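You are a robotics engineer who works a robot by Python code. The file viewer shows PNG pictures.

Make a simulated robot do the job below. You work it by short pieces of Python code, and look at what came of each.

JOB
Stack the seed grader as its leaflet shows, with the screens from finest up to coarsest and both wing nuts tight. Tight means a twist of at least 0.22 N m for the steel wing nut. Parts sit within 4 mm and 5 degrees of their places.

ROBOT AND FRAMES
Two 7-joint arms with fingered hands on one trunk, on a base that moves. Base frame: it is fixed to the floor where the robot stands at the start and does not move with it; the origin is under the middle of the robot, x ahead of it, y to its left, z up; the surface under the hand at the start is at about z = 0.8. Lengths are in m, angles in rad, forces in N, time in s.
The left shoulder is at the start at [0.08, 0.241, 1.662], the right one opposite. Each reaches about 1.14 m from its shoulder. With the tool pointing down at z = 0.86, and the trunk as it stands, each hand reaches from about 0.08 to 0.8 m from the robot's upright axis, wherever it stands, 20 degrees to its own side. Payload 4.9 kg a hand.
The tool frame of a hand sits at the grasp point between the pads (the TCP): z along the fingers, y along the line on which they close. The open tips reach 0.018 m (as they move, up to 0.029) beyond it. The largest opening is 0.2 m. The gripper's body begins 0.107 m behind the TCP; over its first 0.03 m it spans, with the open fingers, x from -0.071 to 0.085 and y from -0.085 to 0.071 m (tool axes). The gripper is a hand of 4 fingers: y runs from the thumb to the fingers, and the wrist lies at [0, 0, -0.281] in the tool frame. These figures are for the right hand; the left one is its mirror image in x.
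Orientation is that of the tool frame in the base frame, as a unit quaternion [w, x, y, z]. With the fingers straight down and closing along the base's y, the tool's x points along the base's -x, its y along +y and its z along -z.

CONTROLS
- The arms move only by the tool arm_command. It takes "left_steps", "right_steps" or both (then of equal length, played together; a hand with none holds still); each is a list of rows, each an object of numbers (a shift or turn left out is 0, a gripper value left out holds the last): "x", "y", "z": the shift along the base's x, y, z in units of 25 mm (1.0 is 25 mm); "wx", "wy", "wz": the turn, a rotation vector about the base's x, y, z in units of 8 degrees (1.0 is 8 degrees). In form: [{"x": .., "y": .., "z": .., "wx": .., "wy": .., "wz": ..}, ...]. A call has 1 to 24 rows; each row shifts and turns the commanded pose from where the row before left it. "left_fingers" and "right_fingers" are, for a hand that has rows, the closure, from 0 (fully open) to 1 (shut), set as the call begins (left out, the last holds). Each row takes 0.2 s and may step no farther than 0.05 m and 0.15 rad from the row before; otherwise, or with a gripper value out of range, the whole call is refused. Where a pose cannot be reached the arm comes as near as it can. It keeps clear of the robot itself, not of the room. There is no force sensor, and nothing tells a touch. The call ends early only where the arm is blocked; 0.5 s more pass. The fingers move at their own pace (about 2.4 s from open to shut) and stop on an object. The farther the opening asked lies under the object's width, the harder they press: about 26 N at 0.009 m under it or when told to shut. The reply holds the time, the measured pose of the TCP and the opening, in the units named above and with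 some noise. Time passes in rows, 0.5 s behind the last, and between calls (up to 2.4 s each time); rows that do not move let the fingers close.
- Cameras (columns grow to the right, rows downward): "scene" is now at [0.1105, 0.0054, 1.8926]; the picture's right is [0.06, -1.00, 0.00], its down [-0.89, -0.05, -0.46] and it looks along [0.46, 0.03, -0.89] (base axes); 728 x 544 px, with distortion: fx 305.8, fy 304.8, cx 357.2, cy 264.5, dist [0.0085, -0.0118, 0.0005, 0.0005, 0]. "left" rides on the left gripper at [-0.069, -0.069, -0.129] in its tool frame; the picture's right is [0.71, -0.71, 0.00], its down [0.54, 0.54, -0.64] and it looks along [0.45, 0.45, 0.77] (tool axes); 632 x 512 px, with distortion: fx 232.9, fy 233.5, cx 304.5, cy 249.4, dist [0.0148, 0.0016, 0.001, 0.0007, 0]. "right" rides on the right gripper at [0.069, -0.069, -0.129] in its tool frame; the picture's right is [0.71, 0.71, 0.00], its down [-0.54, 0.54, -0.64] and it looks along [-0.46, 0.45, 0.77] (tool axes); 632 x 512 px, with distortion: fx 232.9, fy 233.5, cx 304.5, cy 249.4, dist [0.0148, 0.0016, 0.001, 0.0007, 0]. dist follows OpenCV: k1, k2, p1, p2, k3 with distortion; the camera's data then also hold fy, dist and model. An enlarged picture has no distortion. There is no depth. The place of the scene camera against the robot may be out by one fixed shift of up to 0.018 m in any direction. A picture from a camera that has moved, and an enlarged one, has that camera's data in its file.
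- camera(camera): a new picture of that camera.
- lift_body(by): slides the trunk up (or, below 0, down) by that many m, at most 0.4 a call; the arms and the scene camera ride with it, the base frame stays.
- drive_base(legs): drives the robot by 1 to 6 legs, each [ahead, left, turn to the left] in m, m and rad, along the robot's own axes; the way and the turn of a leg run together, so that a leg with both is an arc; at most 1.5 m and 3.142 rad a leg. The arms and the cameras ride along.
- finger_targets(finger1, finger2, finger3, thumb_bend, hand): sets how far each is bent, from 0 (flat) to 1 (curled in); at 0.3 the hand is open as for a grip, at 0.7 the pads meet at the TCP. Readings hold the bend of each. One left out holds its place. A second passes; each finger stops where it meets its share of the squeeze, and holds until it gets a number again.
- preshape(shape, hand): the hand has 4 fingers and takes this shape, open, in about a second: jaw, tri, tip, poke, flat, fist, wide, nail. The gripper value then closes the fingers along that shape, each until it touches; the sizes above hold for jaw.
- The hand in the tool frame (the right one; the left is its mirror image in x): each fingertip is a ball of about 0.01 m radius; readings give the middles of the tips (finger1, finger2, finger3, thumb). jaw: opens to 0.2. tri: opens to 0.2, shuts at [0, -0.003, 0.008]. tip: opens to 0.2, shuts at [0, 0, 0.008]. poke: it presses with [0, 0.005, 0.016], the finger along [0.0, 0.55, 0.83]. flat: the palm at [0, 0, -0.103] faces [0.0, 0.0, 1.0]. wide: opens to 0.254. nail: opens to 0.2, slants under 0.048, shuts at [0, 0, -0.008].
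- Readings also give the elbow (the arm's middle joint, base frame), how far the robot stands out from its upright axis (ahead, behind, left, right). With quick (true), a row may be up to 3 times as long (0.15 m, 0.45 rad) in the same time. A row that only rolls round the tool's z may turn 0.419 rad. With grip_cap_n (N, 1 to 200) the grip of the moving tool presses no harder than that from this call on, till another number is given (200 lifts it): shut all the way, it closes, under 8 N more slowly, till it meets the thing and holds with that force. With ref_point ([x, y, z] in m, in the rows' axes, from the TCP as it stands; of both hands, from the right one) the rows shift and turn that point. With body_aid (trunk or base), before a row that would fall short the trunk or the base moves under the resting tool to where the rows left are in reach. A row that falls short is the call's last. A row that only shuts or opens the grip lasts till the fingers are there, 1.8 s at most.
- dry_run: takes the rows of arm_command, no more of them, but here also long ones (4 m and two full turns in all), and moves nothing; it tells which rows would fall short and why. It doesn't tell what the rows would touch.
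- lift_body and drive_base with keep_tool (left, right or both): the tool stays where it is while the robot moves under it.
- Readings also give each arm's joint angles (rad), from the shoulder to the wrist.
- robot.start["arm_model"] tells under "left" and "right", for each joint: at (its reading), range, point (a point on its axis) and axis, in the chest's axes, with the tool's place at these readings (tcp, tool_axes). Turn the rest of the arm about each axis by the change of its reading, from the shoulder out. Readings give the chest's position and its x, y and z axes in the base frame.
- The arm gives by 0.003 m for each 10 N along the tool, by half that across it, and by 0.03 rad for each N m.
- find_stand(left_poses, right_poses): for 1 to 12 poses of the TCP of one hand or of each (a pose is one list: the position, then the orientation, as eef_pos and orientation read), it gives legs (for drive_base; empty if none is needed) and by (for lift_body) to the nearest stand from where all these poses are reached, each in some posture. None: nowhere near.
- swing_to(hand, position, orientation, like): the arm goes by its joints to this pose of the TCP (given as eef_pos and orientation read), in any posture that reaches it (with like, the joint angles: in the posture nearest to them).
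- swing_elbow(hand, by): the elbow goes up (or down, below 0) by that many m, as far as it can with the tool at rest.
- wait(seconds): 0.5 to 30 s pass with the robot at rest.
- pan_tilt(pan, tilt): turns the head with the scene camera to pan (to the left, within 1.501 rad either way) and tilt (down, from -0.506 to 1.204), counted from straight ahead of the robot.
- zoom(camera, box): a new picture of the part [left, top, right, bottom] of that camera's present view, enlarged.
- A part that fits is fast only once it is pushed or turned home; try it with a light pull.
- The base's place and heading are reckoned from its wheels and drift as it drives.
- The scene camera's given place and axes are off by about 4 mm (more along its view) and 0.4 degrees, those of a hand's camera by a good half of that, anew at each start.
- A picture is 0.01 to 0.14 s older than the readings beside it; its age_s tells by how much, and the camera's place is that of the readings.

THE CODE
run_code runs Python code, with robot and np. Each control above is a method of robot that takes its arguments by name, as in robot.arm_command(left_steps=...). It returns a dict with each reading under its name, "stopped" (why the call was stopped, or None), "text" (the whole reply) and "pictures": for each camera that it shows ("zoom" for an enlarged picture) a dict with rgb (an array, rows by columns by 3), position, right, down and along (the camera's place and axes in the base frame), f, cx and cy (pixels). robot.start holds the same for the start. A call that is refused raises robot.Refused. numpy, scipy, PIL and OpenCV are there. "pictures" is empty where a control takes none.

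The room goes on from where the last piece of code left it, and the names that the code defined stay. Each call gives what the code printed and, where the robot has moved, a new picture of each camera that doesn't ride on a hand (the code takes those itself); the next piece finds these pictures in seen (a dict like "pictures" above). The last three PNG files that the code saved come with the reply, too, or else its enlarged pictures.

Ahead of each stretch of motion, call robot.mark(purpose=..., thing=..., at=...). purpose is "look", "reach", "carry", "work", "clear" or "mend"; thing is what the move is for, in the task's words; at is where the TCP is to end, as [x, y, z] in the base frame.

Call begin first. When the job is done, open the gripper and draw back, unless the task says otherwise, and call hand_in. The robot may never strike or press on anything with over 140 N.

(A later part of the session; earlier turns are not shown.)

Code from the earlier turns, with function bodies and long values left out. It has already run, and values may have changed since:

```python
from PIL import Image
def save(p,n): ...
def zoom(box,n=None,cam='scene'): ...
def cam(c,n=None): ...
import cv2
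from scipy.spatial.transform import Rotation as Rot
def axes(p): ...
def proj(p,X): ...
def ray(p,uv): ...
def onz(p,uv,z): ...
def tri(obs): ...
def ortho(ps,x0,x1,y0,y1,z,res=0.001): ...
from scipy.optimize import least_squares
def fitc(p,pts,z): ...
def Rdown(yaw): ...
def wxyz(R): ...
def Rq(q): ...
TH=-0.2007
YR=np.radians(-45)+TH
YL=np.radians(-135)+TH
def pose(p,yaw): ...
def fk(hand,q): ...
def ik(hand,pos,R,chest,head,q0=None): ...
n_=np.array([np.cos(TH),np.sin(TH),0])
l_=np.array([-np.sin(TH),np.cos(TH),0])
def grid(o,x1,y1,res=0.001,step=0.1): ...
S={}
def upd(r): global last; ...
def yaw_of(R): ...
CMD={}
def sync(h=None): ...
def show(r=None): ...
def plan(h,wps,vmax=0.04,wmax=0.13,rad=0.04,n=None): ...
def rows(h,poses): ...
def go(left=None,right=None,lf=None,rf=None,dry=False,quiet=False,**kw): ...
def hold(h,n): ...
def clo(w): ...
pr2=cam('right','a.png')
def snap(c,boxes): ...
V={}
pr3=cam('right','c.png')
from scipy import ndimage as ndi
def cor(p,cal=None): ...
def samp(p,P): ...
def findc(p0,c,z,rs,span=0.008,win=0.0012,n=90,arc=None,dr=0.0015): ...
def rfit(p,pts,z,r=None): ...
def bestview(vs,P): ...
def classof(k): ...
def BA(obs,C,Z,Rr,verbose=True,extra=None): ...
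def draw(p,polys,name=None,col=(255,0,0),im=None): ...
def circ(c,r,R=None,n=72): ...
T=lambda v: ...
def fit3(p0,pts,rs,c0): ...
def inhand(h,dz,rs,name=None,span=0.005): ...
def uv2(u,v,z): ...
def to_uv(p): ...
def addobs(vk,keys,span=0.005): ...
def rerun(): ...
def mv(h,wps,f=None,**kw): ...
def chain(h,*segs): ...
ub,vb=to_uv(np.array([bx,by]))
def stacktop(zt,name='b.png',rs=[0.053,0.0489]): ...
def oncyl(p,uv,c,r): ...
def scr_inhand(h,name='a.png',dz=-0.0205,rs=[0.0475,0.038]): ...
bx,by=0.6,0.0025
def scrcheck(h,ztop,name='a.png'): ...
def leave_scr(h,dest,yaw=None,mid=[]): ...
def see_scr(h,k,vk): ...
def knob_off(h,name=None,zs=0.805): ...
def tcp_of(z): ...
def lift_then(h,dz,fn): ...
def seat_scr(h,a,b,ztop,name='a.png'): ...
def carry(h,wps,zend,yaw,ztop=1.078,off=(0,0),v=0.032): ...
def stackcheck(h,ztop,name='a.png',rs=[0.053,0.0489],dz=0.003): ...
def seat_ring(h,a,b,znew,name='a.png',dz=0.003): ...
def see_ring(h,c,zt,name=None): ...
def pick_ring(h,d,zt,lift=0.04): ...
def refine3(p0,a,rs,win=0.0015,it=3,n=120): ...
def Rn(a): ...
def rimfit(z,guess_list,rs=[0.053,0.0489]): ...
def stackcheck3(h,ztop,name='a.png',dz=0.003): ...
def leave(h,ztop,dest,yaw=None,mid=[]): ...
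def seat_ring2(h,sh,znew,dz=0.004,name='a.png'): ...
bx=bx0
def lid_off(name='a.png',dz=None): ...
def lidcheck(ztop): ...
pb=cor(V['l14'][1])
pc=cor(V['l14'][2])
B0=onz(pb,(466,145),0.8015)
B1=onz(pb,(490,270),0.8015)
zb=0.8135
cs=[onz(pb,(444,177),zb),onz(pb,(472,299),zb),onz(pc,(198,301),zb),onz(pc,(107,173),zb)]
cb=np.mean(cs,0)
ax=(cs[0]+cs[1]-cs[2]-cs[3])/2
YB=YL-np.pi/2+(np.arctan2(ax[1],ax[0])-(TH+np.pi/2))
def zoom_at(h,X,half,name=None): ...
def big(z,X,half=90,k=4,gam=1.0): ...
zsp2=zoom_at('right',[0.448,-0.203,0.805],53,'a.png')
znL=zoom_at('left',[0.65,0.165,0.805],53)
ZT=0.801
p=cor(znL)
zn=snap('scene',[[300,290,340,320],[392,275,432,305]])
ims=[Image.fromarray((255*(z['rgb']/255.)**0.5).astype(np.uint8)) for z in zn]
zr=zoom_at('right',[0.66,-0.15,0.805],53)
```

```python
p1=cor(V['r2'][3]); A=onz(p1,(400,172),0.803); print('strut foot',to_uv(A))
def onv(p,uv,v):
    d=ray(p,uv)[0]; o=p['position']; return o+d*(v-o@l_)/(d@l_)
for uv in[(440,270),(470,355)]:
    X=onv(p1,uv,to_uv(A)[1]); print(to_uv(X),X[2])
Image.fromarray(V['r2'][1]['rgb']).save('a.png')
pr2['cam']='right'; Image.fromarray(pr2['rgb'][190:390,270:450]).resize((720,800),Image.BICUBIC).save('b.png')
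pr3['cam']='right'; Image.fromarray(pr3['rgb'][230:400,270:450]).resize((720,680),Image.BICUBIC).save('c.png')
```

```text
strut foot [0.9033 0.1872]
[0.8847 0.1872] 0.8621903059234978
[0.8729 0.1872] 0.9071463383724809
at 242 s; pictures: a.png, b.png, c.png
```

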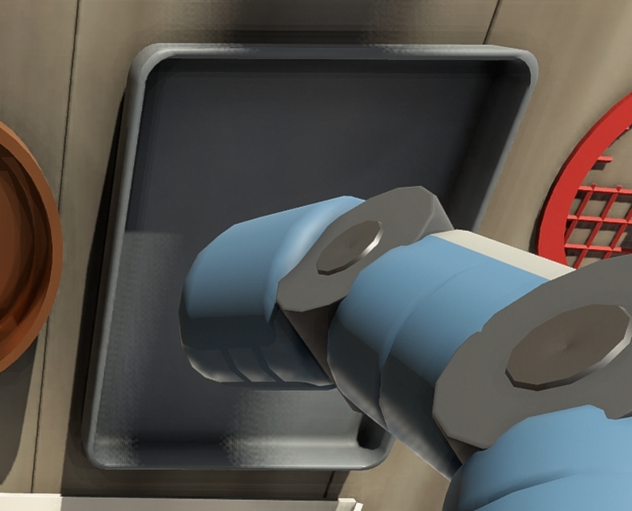

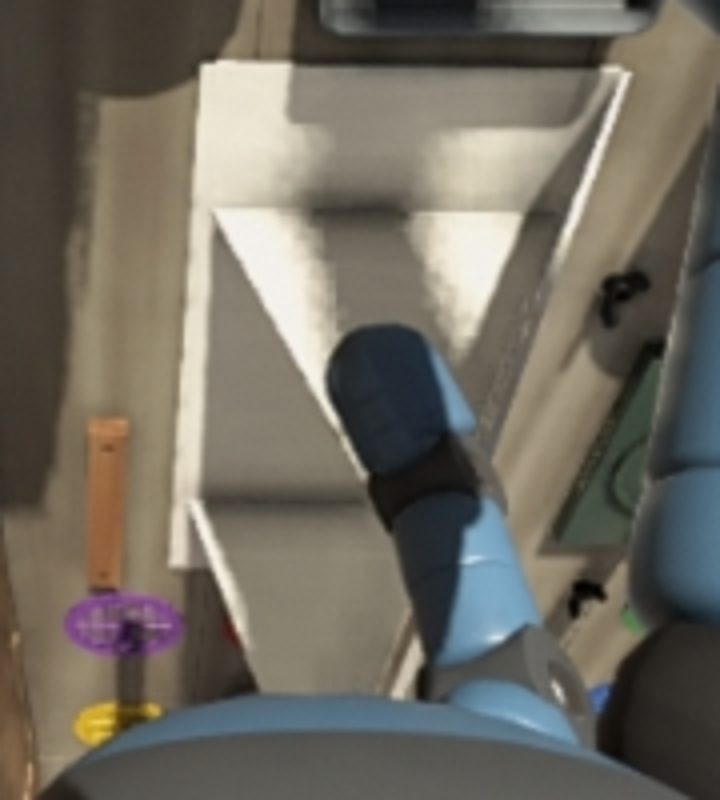

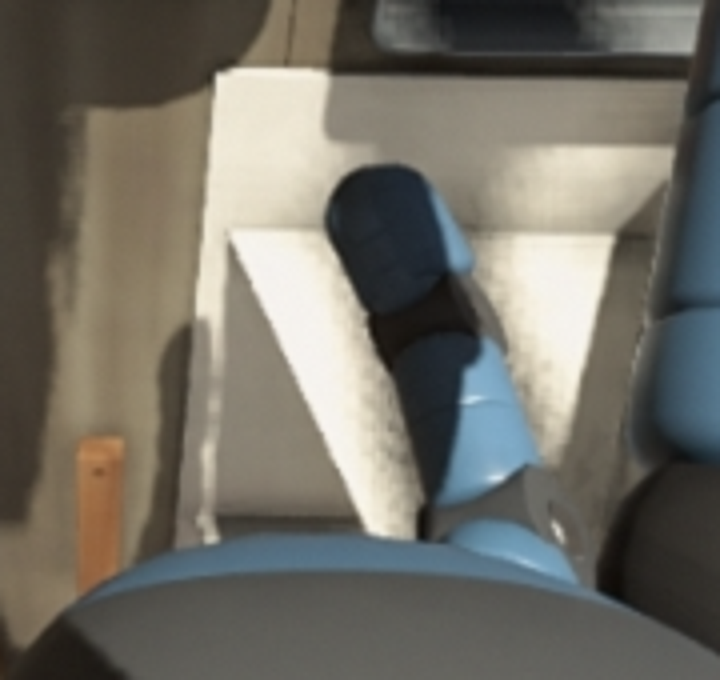

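```python
z=snap('left',[[180,90,430,300]])[0]; p=cor(z); c=tcp_of(z)+[0.0012,-0.0014,0]
# near-left finger in the picture lies along direction (-u,-v)/sqrt2; its side disc faces the camera
for nm,uv,dirv in(('k1 L',(115,295),(-n_-l_)/2**.5),('k2 L',(228,268),(-n_-l_)/2**.5),('k1 R',(528,287),(-n_+l_)/2**.5),('k2 R',(389,300),(-n_+l_)/2**.5)):
    nn=np.cross([0,0,1],dirv); nn*=np.sign(nn@(p['position']-c)); d=ray(p,uv)[0]; o=p['position']
    X=o+d*((c+0.012*nn-o)@nn)/(d@nn); print(nm,'r %.3f'%((X-c)@dirv),'above TCP %.3f'%(X[2]-c[2]))
ubar,vbar=to_uv(cb)
t=CMD['left'][0]
Pbar=chain('left',([((t[0],t[1],1.05),None),(uv2(ub,vb+0.03,1.066),None),(uv2(0.62,0.30,1.066),YL-0.5),(uv2(0.80,0.40,0.97),YB+0.3),(uv2(ubar-0.004,0.385,0.87),YB)],{}))
keep=list(CMD['left']); CMD['left']=list(Pbar[-1]); Pin=plan('left',[(uv2(ubar,0.30,0.848),None),(uv2(ubar,vbar,0.848),None),(uv2(ubar,vbar,0.817),None)]); CMD['left']=keep
print(len(Pbar),len(Pin))
go(left=Pbar[::2]+[Pbar[-1]]+Pin,dry=True);
```

```text
k1 L r 0.062 above TCP 0.047
k2 L r 0.042 above TCP 0.012
k1 R r 0.062 above TCP 0.046
k2 R r 0.035 above TCP 0.018
18 7
17 every row is in reach
left fingertips at the last pose, as now bent (base frame): [[0.969, 0.008, 0.811], [0.961, -0.019, 0.81], [0.99, -0.026, 0.81], [0.995, 0.001, 0.81]]
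at 242 s; pictures: scene, 415_zoom.png
```

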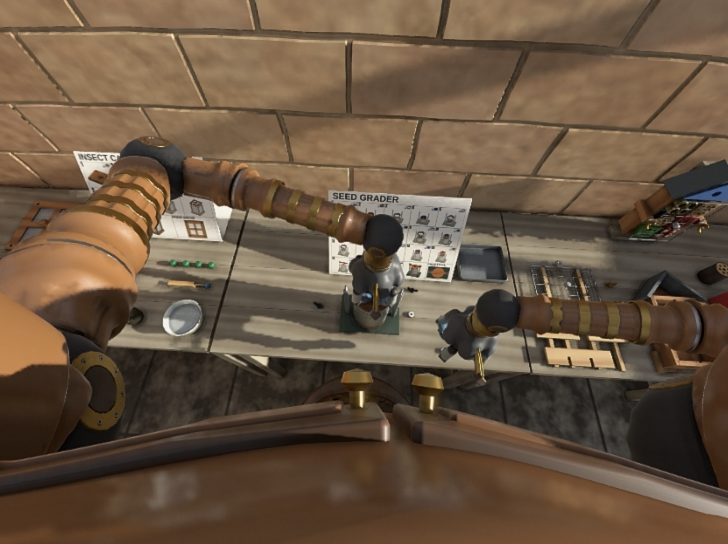

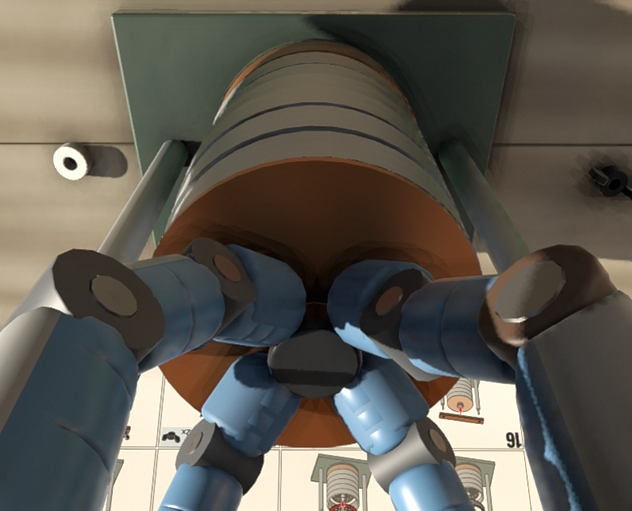

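```python
robot.mark(purpose='reach',thing='cross bar behind the leaflet',at=[float(cb[0]),float(cb[1]),0.818])
go(left=hold('left',3)+Pbar,lf=clo(0.06))
p=cam('left','a.png')
V['l16']=snap('left',[[235,190,375,350]]); save(V['l16'][0],'b.png')
z=snap('scene',[[320,265,420,340]])[0]; f=findc(z,[bx,by],0.98,[0.053],span=0.005); print(rfit(z,f[3][0],0.98)); draw(z,[circ([bx,by,0.98],0.053)],'c.png');
```

```text
t 247.2 stopped None chest [0.2024, 0.1016, 1.5437]
left [1.0158 0.1859 0.8696] yaw 121.9 tilt [ 0.001 -0.003] w 0.06 err [-0.3 -0.3 -0.4] q [0.459, 1.253, -2.084, 0.948, 1.595, -0.97, -1.82] el [0.7397, 0.3984, 1.3837]
right [ 0.4475 -0.204   0.923 ] yaw -56.5 tilt [0.001 0.002] w 0.0359 err [-0.5 -1.   3. ] q [1.279, 1.23, -2.52, 2.36, 0.607, -1.26, 0.634] el [0.2896, -0.5536, 1.3603]
(array([0.6006, 0.0018, 0.0533]), np.float64(0.8023255813953488))
at 247 s; pictures: scene, a.png, b.png, c.png
```

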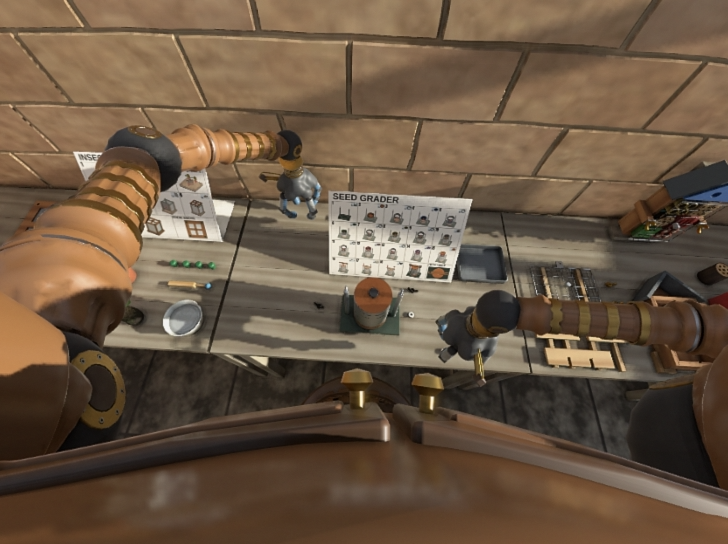

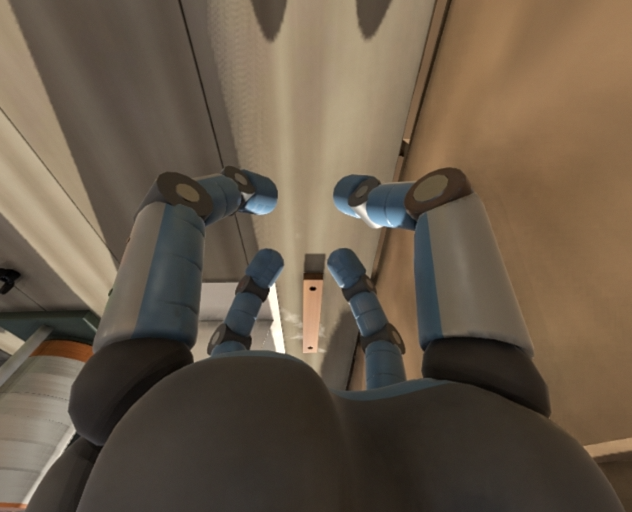

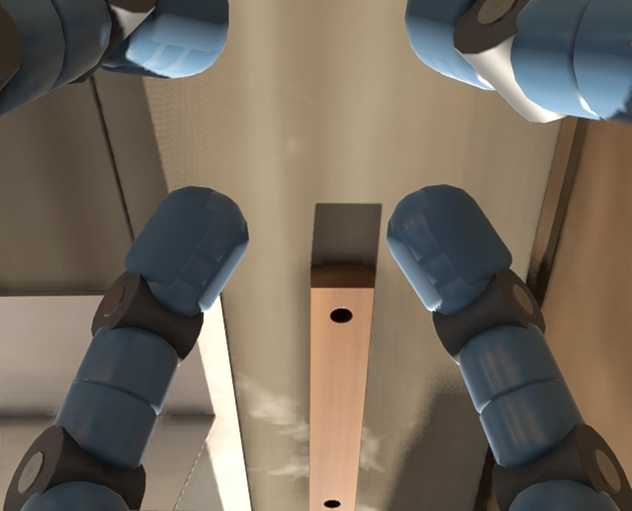

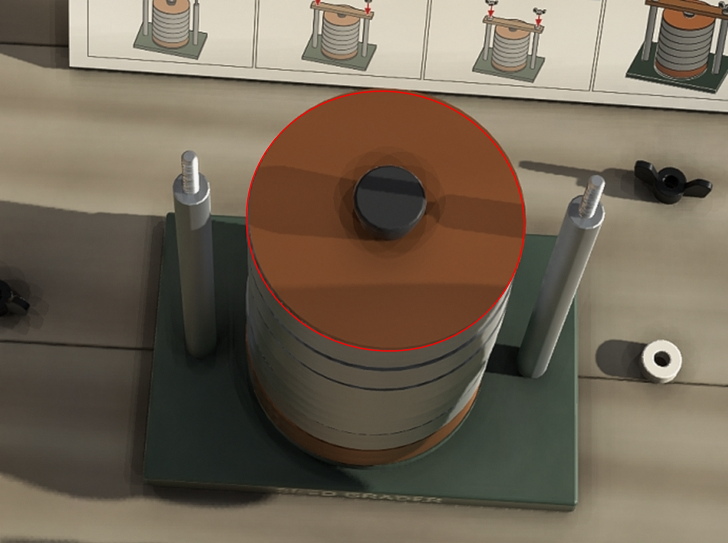

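```python
p=cor(V['l16'][0]); h1=onz(p,(341,315),zb); h2=onz(p,(333,504),zb); print(to_uv(h1),to_uv(h2),np.linalg.norm(h1-h2),tcp_of(V['l16'][0]))
mv('left',[(uv2(ubar-0.001,0.31,0.848),None),(uv2(ubar,vbar,0.846),None)],vmax=0.025)
p=cam('left','a.png'); z=snap('left',[[215,30,395,300]])[0]; save(z,'b.png'); V['l17']=[z]
zs=snap('scene',[[270,130,400,230]])[0]; save(zs,'c.png')
```

```text
[0.9641 0.2632] [0.9594 0.1142] 0.14912024186651637 [1.0166 0.1863 0.8704]
t 250.1 stopped None chest [0.203, 0.1015, 1.5422]
left [ 0.9802 -0.0094  0.847 ] yaw 122.0 tilt [ 0.004 -0.   ] w 0.06 err [-0.4 -1.1  1. ] q [0.072, 1.162, -1.972, 0.668, 1.609, -1.0, -1.71] el [0.7199, 0.2356, 1.3459]
right [ 0.4475 -0.2045  0.9229] yaw -56.5 tilt [0.001 0.002] w 0.0359 err [-0.5 -1.5  2.9] q [1.278, 1.23, -2.519, 2.363, 0.611, -1.264, 0.634] el [0.2885, -0.5529, 1.3593]
at 250 s; pictures: scene, a.png, b.png, c.png
```

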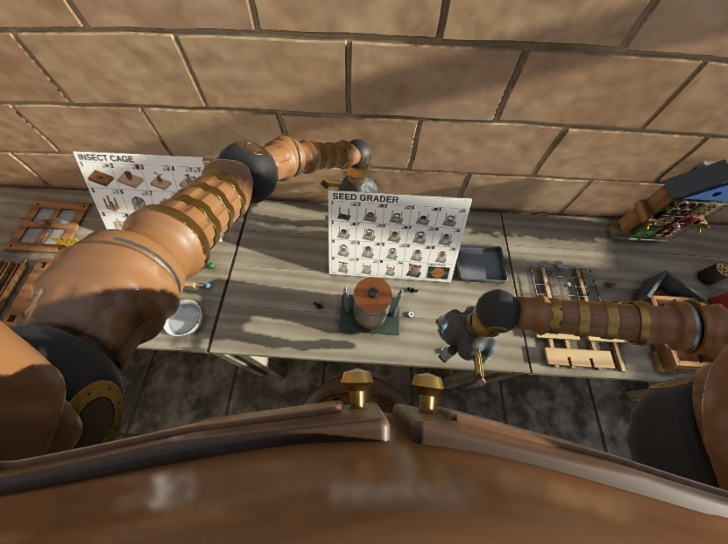

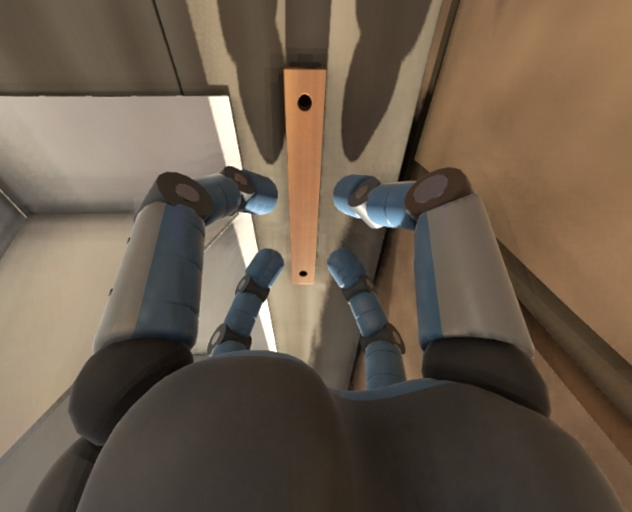

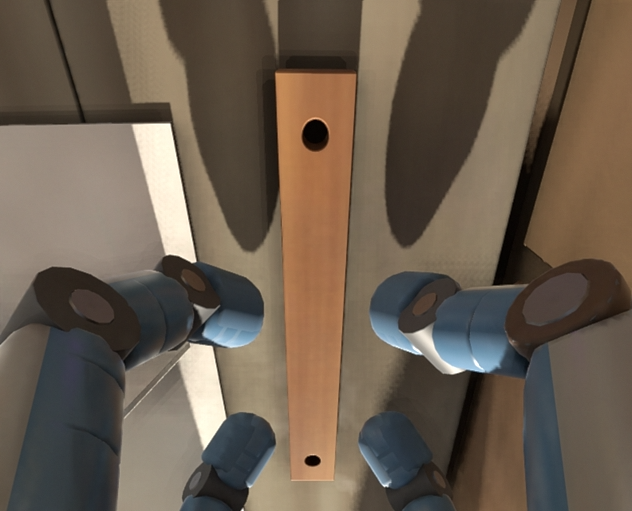

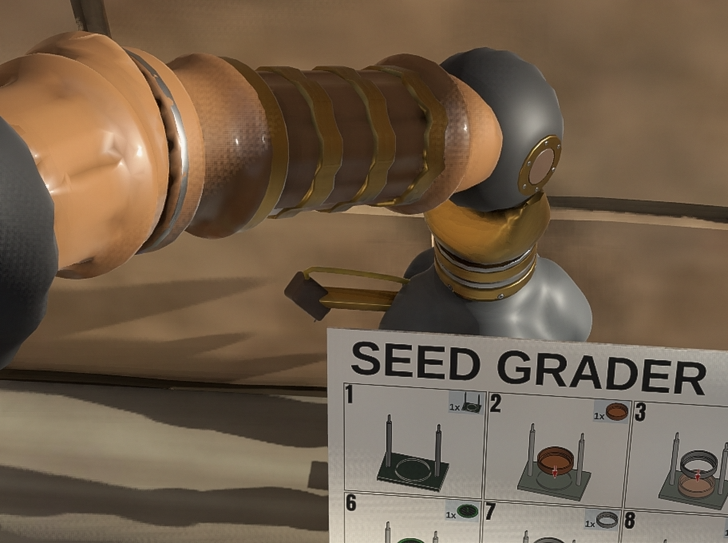

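```python
z=V['l17'][0]; p=cor(z); h1=onz(p,(315,134),zb); h2=onz(p,(312.5,461),zb)
def fcen(z,h):
    """middle of the four fingers, at TCP level, from a picture's own pose"""
    o={'left':np.r_[0.0012,-0.0014,0],'right':np.r_[0.0016,-0.0011,0]}[h]
    y0=YL if h=='left' else YR
    return tcp_of(z)+(S[h]['R']*Rdown(y0).inv()).apply(o)
d=(h1+h2)/2-fcen(z,'left'); ang=np.arctan2(*(h1-h2)[1::-1]); print(np.round(d*1000,1),np.linalg.norm(h1-h2),np.degrees(ang))
fw=axes(cor(z))[2]; print('camera heading',np.degrees(np.arctan2(-fw[1],-fw[0])))
t=CMD['left'][0]+np.r_[d[:2]*0.8,0]
mv('left',[((t[0],t[1],0.826),None),((t[0],t[1],0.8155),None)],vmax=0.009)
print(S['left']['tips'])
z=snap('left',[[215,60,395,330]])[0]; save(z,'a.png'); print(tcp_of(z))
```

```text
[ -0.1   5.2 -32.9] 0.14842860456060966 76.48309513952495
camera heading 77.34208305185146
t 251.6 stopped None chest [0.2004, 0.1011, 1.542]
left [ 0.9795 -0.0067  0.818 ] yaw 122.1 tilt [-0.001 -0.002] w 0.061 err [-1.1 -2.6  2.5] q [0.002, 1.098, -1.918, 0.501, 1.628, -0.99, -1.815] el [0.699, 0.2123, 1.3245]
right [ 0.4482 -0.2034  0.9217] yaw -56.5 tilt [0.001 0.002] w 0.0359 err [ 0.2 -0.4  1.7] q [1.276, 1.229, -2.517, 2.361, 0.613, -1.264, 0.634] el [0.2885, -0.5529, 1.3593]
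[[-0.0401  0.0009  0.0078]
 [-0.0004  0.0402  0.0083]
 [ 0.0389  0.0001  0.0077]
 [ 0.0003 -0.039   0.008 ]]
[ 0.9798 -0.0058  0.8212]
at 252 s; pictures: scene, a.png
```

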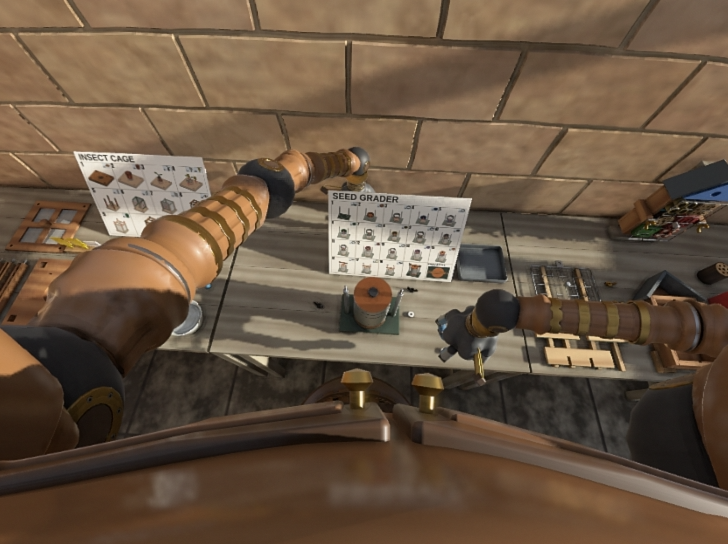

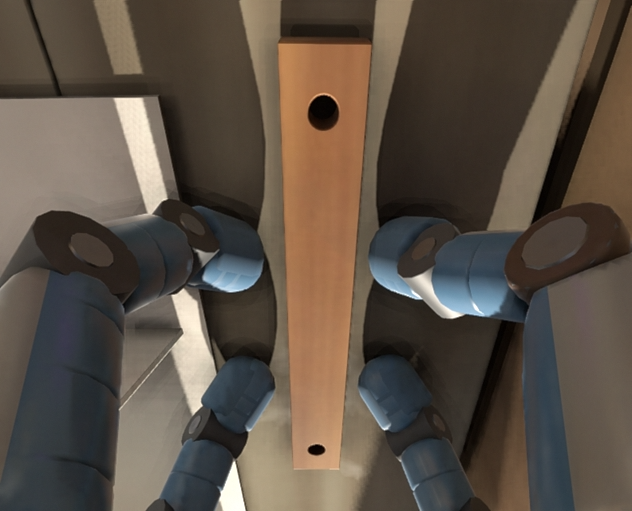

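```python
robot.mark(purpose='carry',thing='cross bar',at=[bx,by,1.017])
t=CMD['left'][0]+0.0012*n_+[0,0,-0.0015]
go(left=[(t,CMD['left'][1])]*4,lf=clo(0.02),grip_cap_n=20); print(S['left']['tips'])
def blob(z,uv,rad=22,dark=True):
    g=z['rgb'].astype(float).sum(-1); x,y=int(uv[0]),int(uv[1]); w=g[y-rad:y+rad+1,x-rad:x+rad+1]
    th=0.6*np.percentile(w,70)+0.4*w.min(); m=w<th; lab,n=ndi.label(m); k=lab[np.unravel_index(ndi.gaussian_filter(w,2).argmin(),w.shape)]
    m=ndi.binary_fill_holes(lab==k); cy,cx=ndi.center_of_mass(m); return np.array([x-rad+cx,y-rad+cy]),np.sqrt(m.sum()/np.pi)
z=snap('left',[[215,60,395,330]])[0]; save(z,'b.png'); print(blob(z,(321,112)),blob(z,(315,450),12)); zb0=z
mv('left',[((t[0],t[1],0.832),None)],vmax=0.006); print(S['left']['tips'])
z=snap('left',[[215,60,395,330]])[0]; save(z,'a.png'); print(blob(z,(321,112)),blob(z,(315,450),12))
```

```text
t 252.9 stopped None chest [0.2018, 0.1016, 1.5405]
left [ 0.9834 -0.0048  0.8159] yaw 122.1 tilt [0.008 0.002] w 0.0388 err [ 1.6 -0.5  1.9] q [-0.009, 1.093, -1.918, 0.483, 1.625, -0.983, -1.819] el [0.6976, 0.2057, 1.3295]
right [ 0.4479 -0.2039  0.9223] yaw -56.5 tilt [0.001 0.002] w 0.0359 err [-0.1 -0.9  2.3] q [1.276, 1.23, -2.517, 2.363, 0.611, -1.264, 0.634] el [0.2885, -0.5529, 1.3593]
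[[-0.0195  0.0092  0.0036]
 [-0.0066  0.0213  0.0028]
 [ 0.0201 -0.0067  0.0038]
 [-0.0001 -0.0227  0.0047]]
(array([301.2281, 129.7719]), np.float64(4.259537945889915)) (array([324.6364, 460.7273]), np.float64(2.6462837142006137))
t 254.2 stopped None chest [0.2019, 0.1003, 1.5436]
left [ 0.9816 -0.003   0.833 ] yaw 121.9 tilt [ 0.002 -0.001] w 0.0385 err [-0.2  1.3  1. ] q [0.049, 1.14, -1.984, 0.607, 1.641, -0.977, -1.752] el [0.7112, 0.2273, 1.341]
right [ 0.4477 -0.2043  0.9224] yaw -56.5 tilt [0.001 0.002] w 0.0359 err [-0.3 -1.3  2.4] q [1.278, 1.229, -2.52, 2.36, 0.607, -1.262, 0.634] el [0.288, -0.5525, 1.3614]
[[-0.0212  0.0074  0.0046]
 [-0.0062  0.0205  0.0042]
 [ 0.0203 -0.0047  0.0036]
 [-0.0001 -0.0227  0.0047]]
(array([304.75  , 127.7663]), np.float64(7.653039857325812)) (array([321.0845, 459.8451]), np.float64(4.753945931439391))
at 254 s; pictures: scene, b.png, a.png
```

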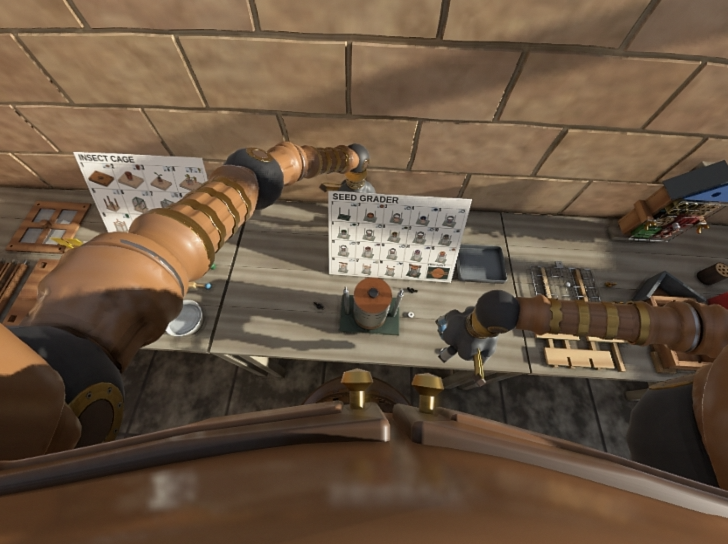

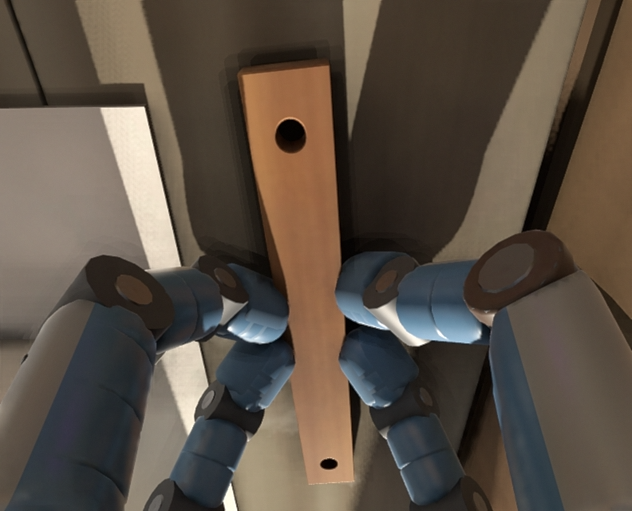

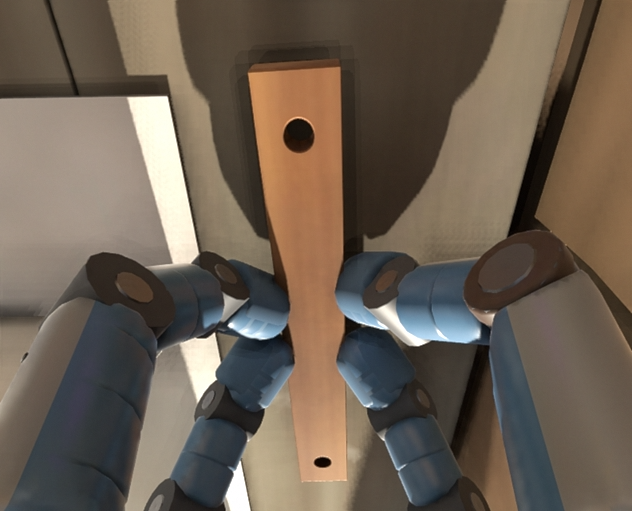

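```python
def barfit(z,holes,corners,x0=None):
    """holes: near, far; corners of the top face: near-left, near-right, far-left, far-right (as in the picture)"""
    p=cor(z); c=tcp_of(z); fw=axes(p)[2]; hd=np.arctan2(-fw[1],-fw[0])
    M=np.array([[0.075,0,0],[-0.075,0,0],[0.09,0.012,0],[0.09,-0.012,0],[-0.09,0.012,0],[-0.09,-0.012,0]])
    obs=np.array(list(holes)+list(corners),float)
    def f(a):
        R=Rot.from_euler('ZYX',[a[3],a[4],a[5]]); return np.r_[(proj(p,a[:3]+R.apply(M))-obs).ravel(),a[5]*3]
    s=least_squares(f,np.r_[c,hd,0,0],x_scale=[.001]*3+[.01]*3); a=s.x; R=Rot.from_euler('ZYX',a[3:])
    print('bar top centre',a[:3],'rel',np.round((a[:3]-c)*1000,1),'yaw/pitch/roll deg',np.round(np.degrees(a[3:]),2),'rms',np.sqrt(np.mean(s.fun**2)).round(2))
    return a,R
Image.fromarray(z['rgb'][40:170,230:360]).resize((650,650),Image.BICUBIC).save('a.png'); Image.fromarray(z['rgb'][430:500,285:365]).resize((640,560),Image.BICUBIC).save('b.png')
print(blob(z,(298,134)),blob(z,(322,462),12))
a,R=barfit(z,[blob(z,(298,134))[0],blob(z,(322,462),12)[0]],[(248,72),(340,67),(302,481),(346,481)])
```

```text
(array([298.3365, 135.6406]), np.float64(16.273715780512877)) (array([322.1133, 462.02  ]), np.float64(6.90988298942671))
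bar top centre [ 0.977  -0.0088  0.8299] rel [-3.6 -5.3 -2.9] yaw/pitch/roll deg [80.25  0.01 -3.21] rms 0.83
at 254 s; pictures: a.png, b.png
```

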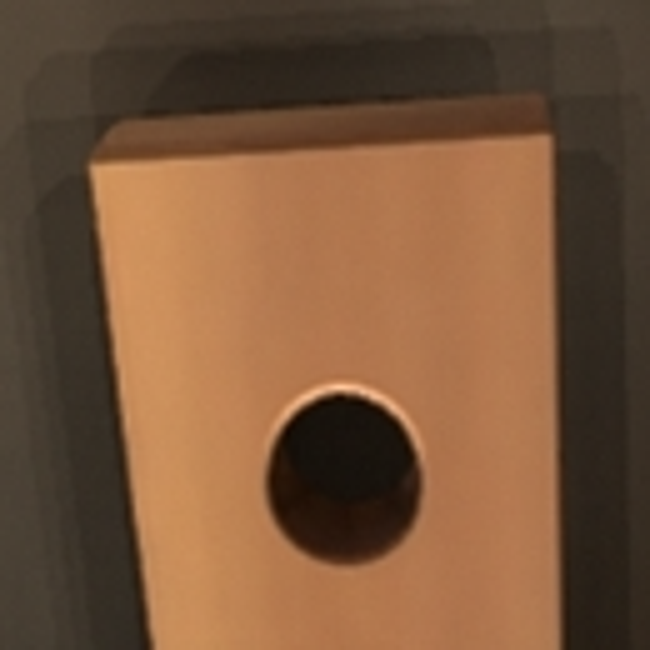

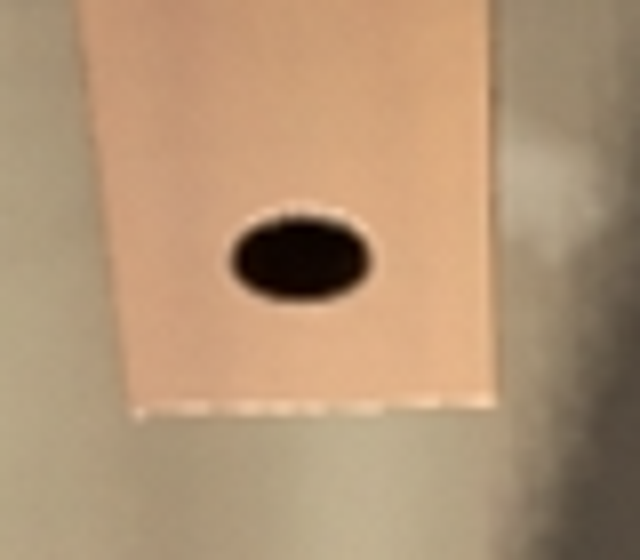

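```python
bar0=(a.copy(),tcp_of(z))
mv('left',[(uv2(ubar-0.001,0.24,0.842),None),(uv2(ubar-0.004,0.36,0.845),None),(uv2(0.92,0.41,0.85),None)],vmax=0.024); print(S['left']['tips'])
z=snap('left',[[215,60,395,330]])[0]; save(z,'a.png'); print(blob(z,(298,134)),blob(z,(322,462),12))
```

```text
t 257.0 stopped None chest [0.2024, 0.1013, 1.5432]
left [0.9824 0.2183 0.8511] yaw 121.9 tilt [ 0.002 -0.001] w 0.0384 err [-0.9 -0.1  1.1] q [0.56, 1.257, -2.142, 1.094, 1.52, -0.922, -1.738] el [0.7272, 0.4408, 1.3825]
right [ 0.4479 -0.204   0.9223] yaw -56.5 tilt [0.001 0.002] w 0.0359 err [-0.1 -1.   2.3] q [1.278, 1.23, -2.52, 2.36, 0.609, -1.26, 0.632] el [0.2873, -0.5527, 1.3645]
[[-0.0212  0.0074  0.0046]
 [-0.0047  0.0218  0.0043]
 [ 0.0203 -0.0047  0.0036]
 [-0.0001 -0.0227  0.0047]]
(array([296.1134, 142.9395]), np.float64(11.24139781410501)) (array([324. , 460.5]), np.float64(6.723094811029982))
at 257 s; pictures: scene, a.png
```

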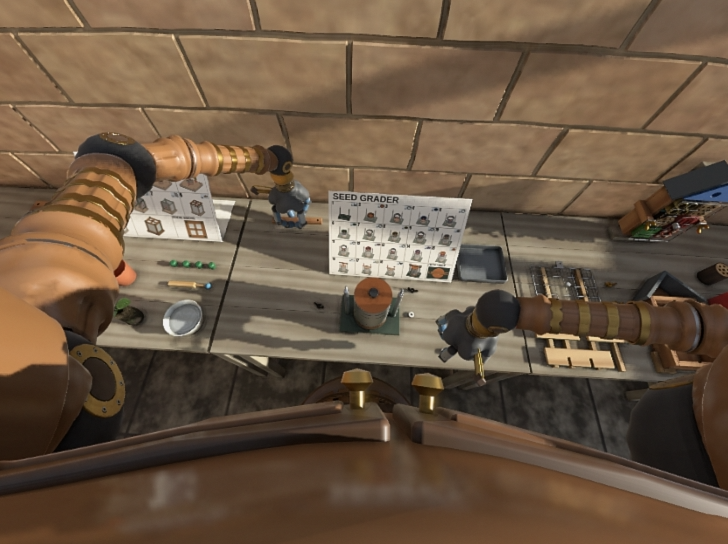

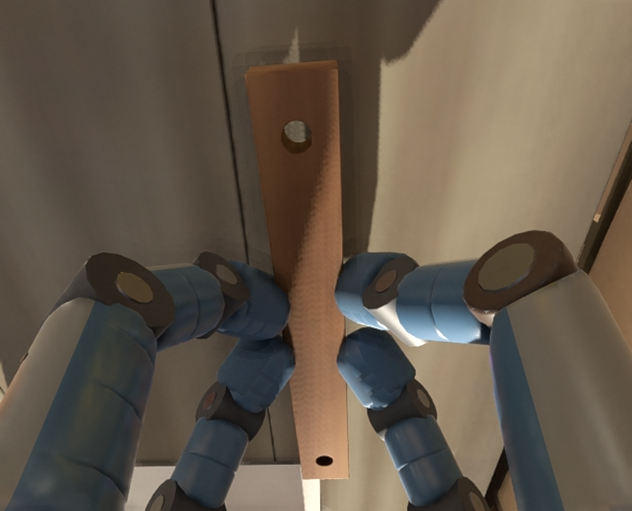

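```python
YB2=yaw_of(CMD['left'][1])-np.radians(2.3)
tgt=np.array([bx+0.0042,by+0.0058,1.055])
P=chain('left',([(uv2(0.72,0.41,0.87),YB2),(uv2(0.61,0.385,0.99),None),(uv2(ub+0.005,0.33,1.062),None),(tgt+0.03*l_+[0,0,0.009],None),(tgt,None)],dict(vmax=0.027)))
print(len(P)); go(left=P); print(S['left']['tips'])
z=snap('left',[[215,60,395,330]])[0]; save(z,'a.png')
zs=snap('scene',[[320,255,420,330]])[0]; save(zs,'b.png'); p=cam('right','c.png')
```

```text
26
t 264.0 stopped None chest [0.2006, 0.1009, 1.5407]
left [0.6042 0.0068 1.0551] yaw 119.6 tilt [0. 0.] w 0.0383 err [ 0.  -1.5  0.1] q [0.442, 1.309, -1.95, 2.196, 1.129, -1.433, -0.588] el [0.7463, 0.3902, 1.4121]
right [ 0.4475 -0.204   0.9224] yaw -56.5 tilt [0.001 0.002] w 0.0359 err [-0.5 -1.   2.4] q [1.276, 1.23, -2.517, 2.361, 0.613, -1.264, 0.634] el [0.2881, -0.5536, 1.3603]
[[-0.0212  0.0074  0.0046]
 [-0.0042  0.0227  0.0034]
 [ 0.0203 -0.0047  0.0036]
 [-0.0001 -0.0227  0.0047]]
at 264 s; pictures: scene, a.png, b.png, c.png
```

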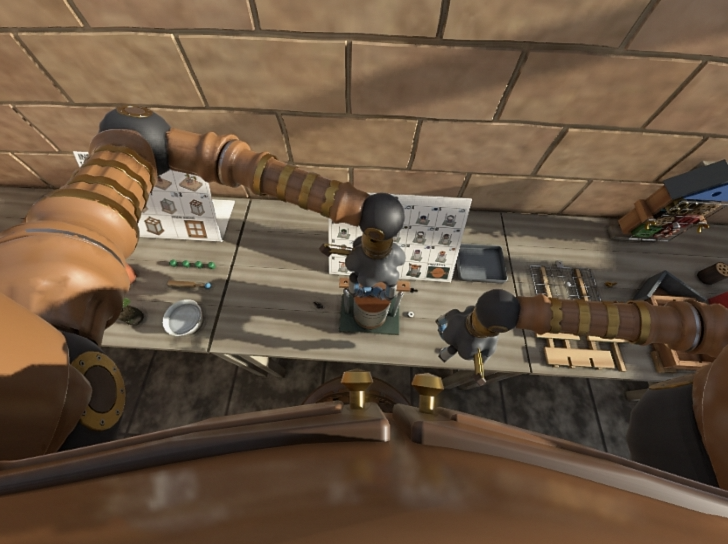

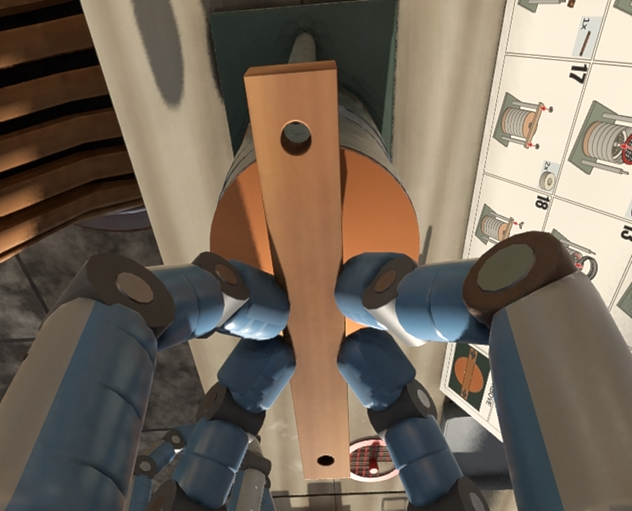

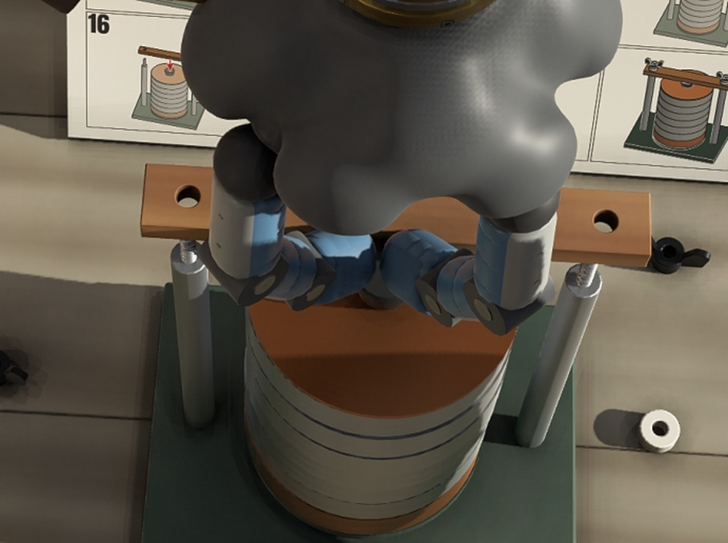

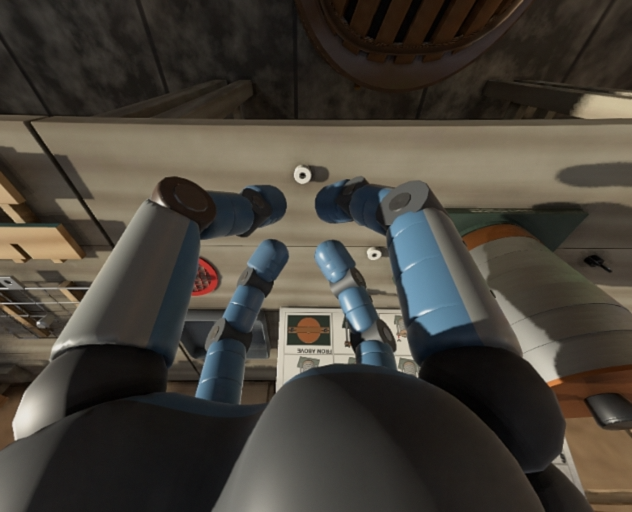

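```python
def crop(z,x,y,r=30,k=10,gam=1.0,marks=()):
    im=np.array(Image.fromarray((255*(z['rgb']/255.)**gam).astype(np.uint8)).crop((x-r,y-r,x+r,y+r)).resize((2*r*k,2*r*k),Image.BICUBIC))
    for P in marks:
        uv=(np.asarray(P,float).reshape(-1,2)-[x-r,y-r]+0.5)*k-0.5
        if len(uv)==1: cv2.drawMarker(im,tuple(int(round(a)) for a in uv[0]),(255,0,0),cv2.MARKER_CROSS,14,1)
        else: cv2.polylines(im,[np.round(uv*16).astype(np.int32)],False,(255,0,0),1,cv2.LINE_AA,4)
    return im
p13=cor(V['l13'][0])
for zz in(0.996,0.998,1.0):
    A=onz(p13,(131,291),zz); B=onz(p13,(503,288),zz); print(zz,np.linalg.norm(A-B),(A+B)/2)
ps_=cor(zs); ZSH=0.9975
sL=onz(ps_,(190,254),ZSH); sR=onz(ps_,(584,279),ZSH); print('shoulders',sL,sR,np.linalg.norm(sL-sR))
a,R=barfit(z,[(296,137.5),blob(z,(325,460),12)[0]],[(244,76),(336,69),(305,479),(350,478)])
hL=onz(ps_,(188,195),1.0515); hR=onz(ps_,(605,221),1.0515); print('holes',hL,hR,np.linalg.norm(hL-hR))
Image.fromarray(np.hstack([crop(zs,188,228,55,6,marks=[proj(ps_,circ(sL,0.007)),proj(ps_,circ(hL,0.0043))]),crop(zs,595,252,55,6,marks=[proj(ps_,circ(sR,0.007)),proj(ps_,circ(hR,0.0043))])])).save('a.png')
Image.fromarray(np.hstack([crop(V['l13'][0],131,300,40,8,marks=[(131,291)]),crop(V['l13'][0],503,300,40,8,marks=[(503,288)])])).save('b.png')
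Image.fromarray(crop(z,298,100,90,4,marks=[proj(cor(z),circ(a[:3]+R.apply([0.075,0,0]),0.0043))])).save('c.png')
```

```text
0.996 0.1491661388772196 [0.5981 0.0011 0.996 ]
0.998 0.14716061352498097 [0.5967 0.0013 0.998 ]
1.0 0.14515508817274234 [0.5954 0.0015 1.    ]
shoulders [0.6161 0.0743 0.9975] [ 0.5857 -0.0704  0.9975] 0.14784631375859703
bar top centre [0.5989 0.0014 1.0525] rel [-3.6 -5.7 -3.7] yaw/pitch/roll deg [78.73 -0.76 -1.86] rms 0.58
holes [0.6161 0.0737 1.0515] [ 0.586  -0.0706  1.0515] 0.14740377425417545
at 264 s; pictures: a.png, b.png, c.png
```

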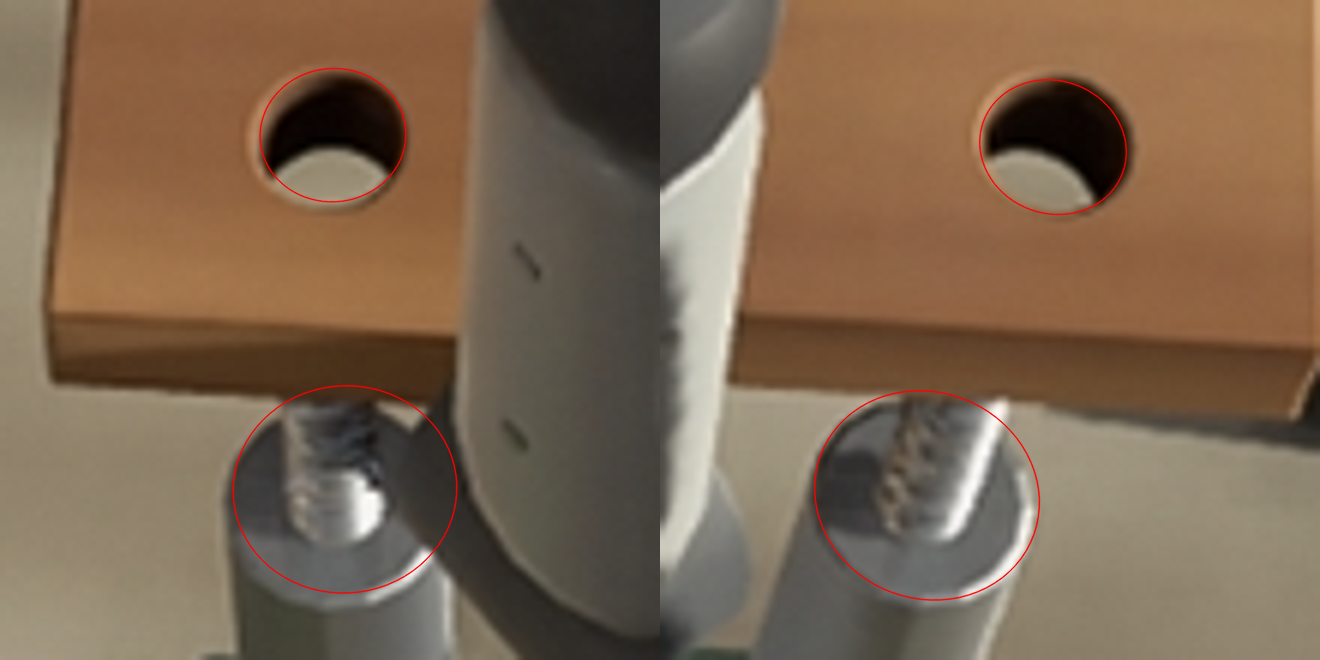

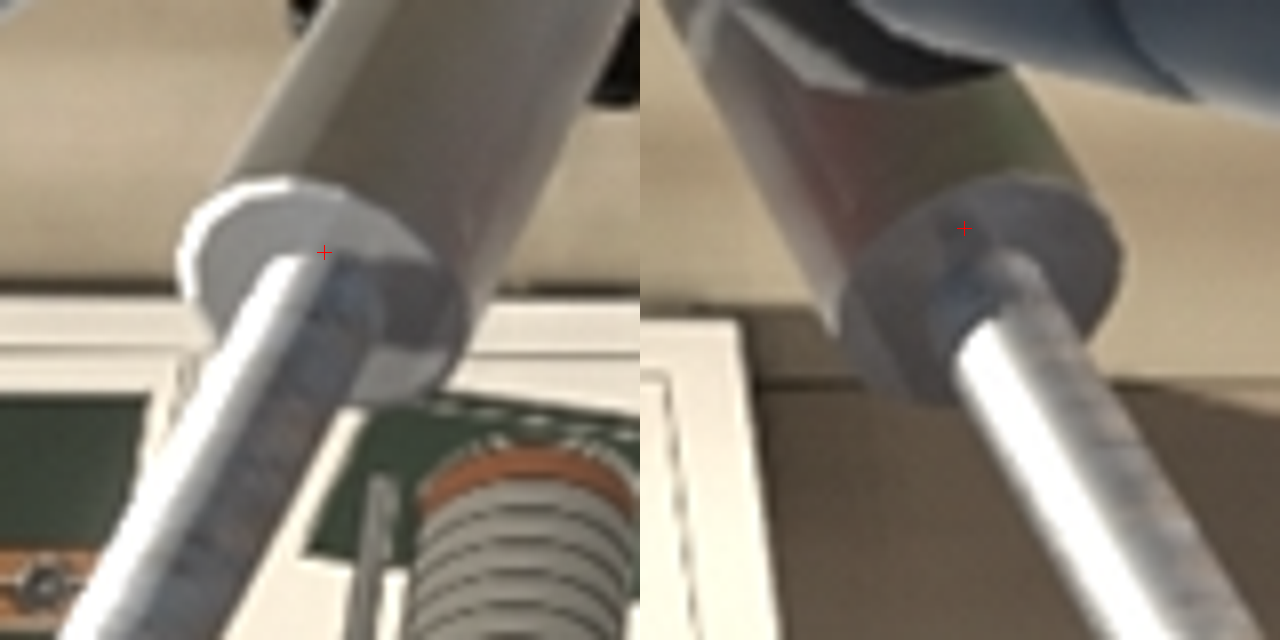

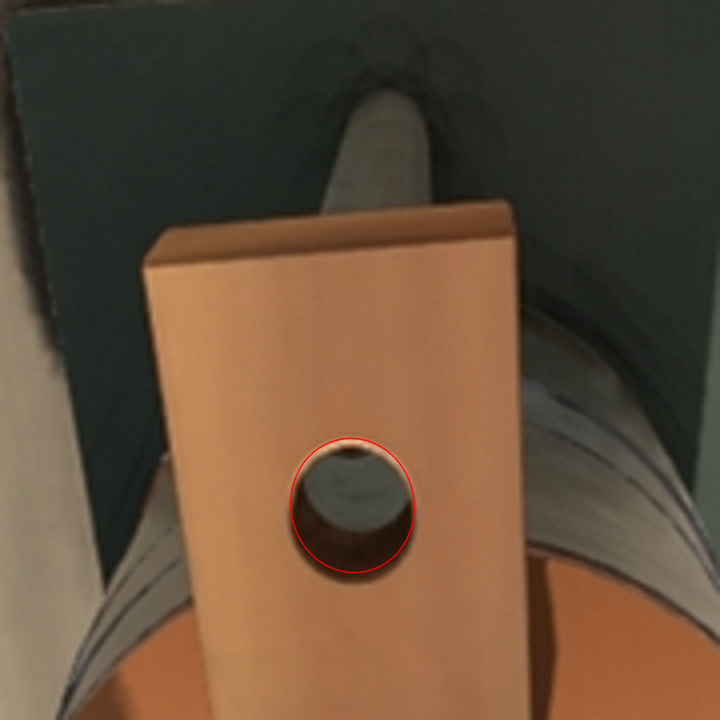

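```python
t=CMD['left'][0]+[-0.0004,0.0006,0]
mv('left',[((t[0],t[1],1.046),None),((t[0],t[1],1.029),None)],vmax=0.006); print(S['left']['tips'])
z=snap('left',[[215,60,395,330]])[0]; save(z,'a.png')
zs=snap('scene',[[320,255,420,330]])[0]; save(zs,'b.png')
```

```text
t 265.7 stopped None chest [0.2006, 0.1012, 1.5407]
left [0.6016 0.0077 1.0274] yaw 119.6 tilt [ 0.002 -0.001] w 0.038 err [-2.2 -1.2 -1.6] q [0.442, 1.278, -1.99, 2.168, 1.084, -1.408, -0.597] el [0.7423, 0.3901, 1.3984]
right [ 0.4476 -0.2042  0.9223] yaw -56.5 tilt [0.001 0.002] w 0.0359 err [-0.4 -1.2  2.3] q [1.276, 1.23, -2.517, 2.361, 0.613, -1.262, 0.634] el [0.2881, -0.5536, 1.3603]
[[-0.0212  0.0074  0.0046]
 [-0.0042  0.0227  0.0034]
 [ 0.0203 -0.0047  0.0036]
 [-0.0001 -0.0227  0.0047]]
at 266 s; pictures: scene, a.png, b.png
```

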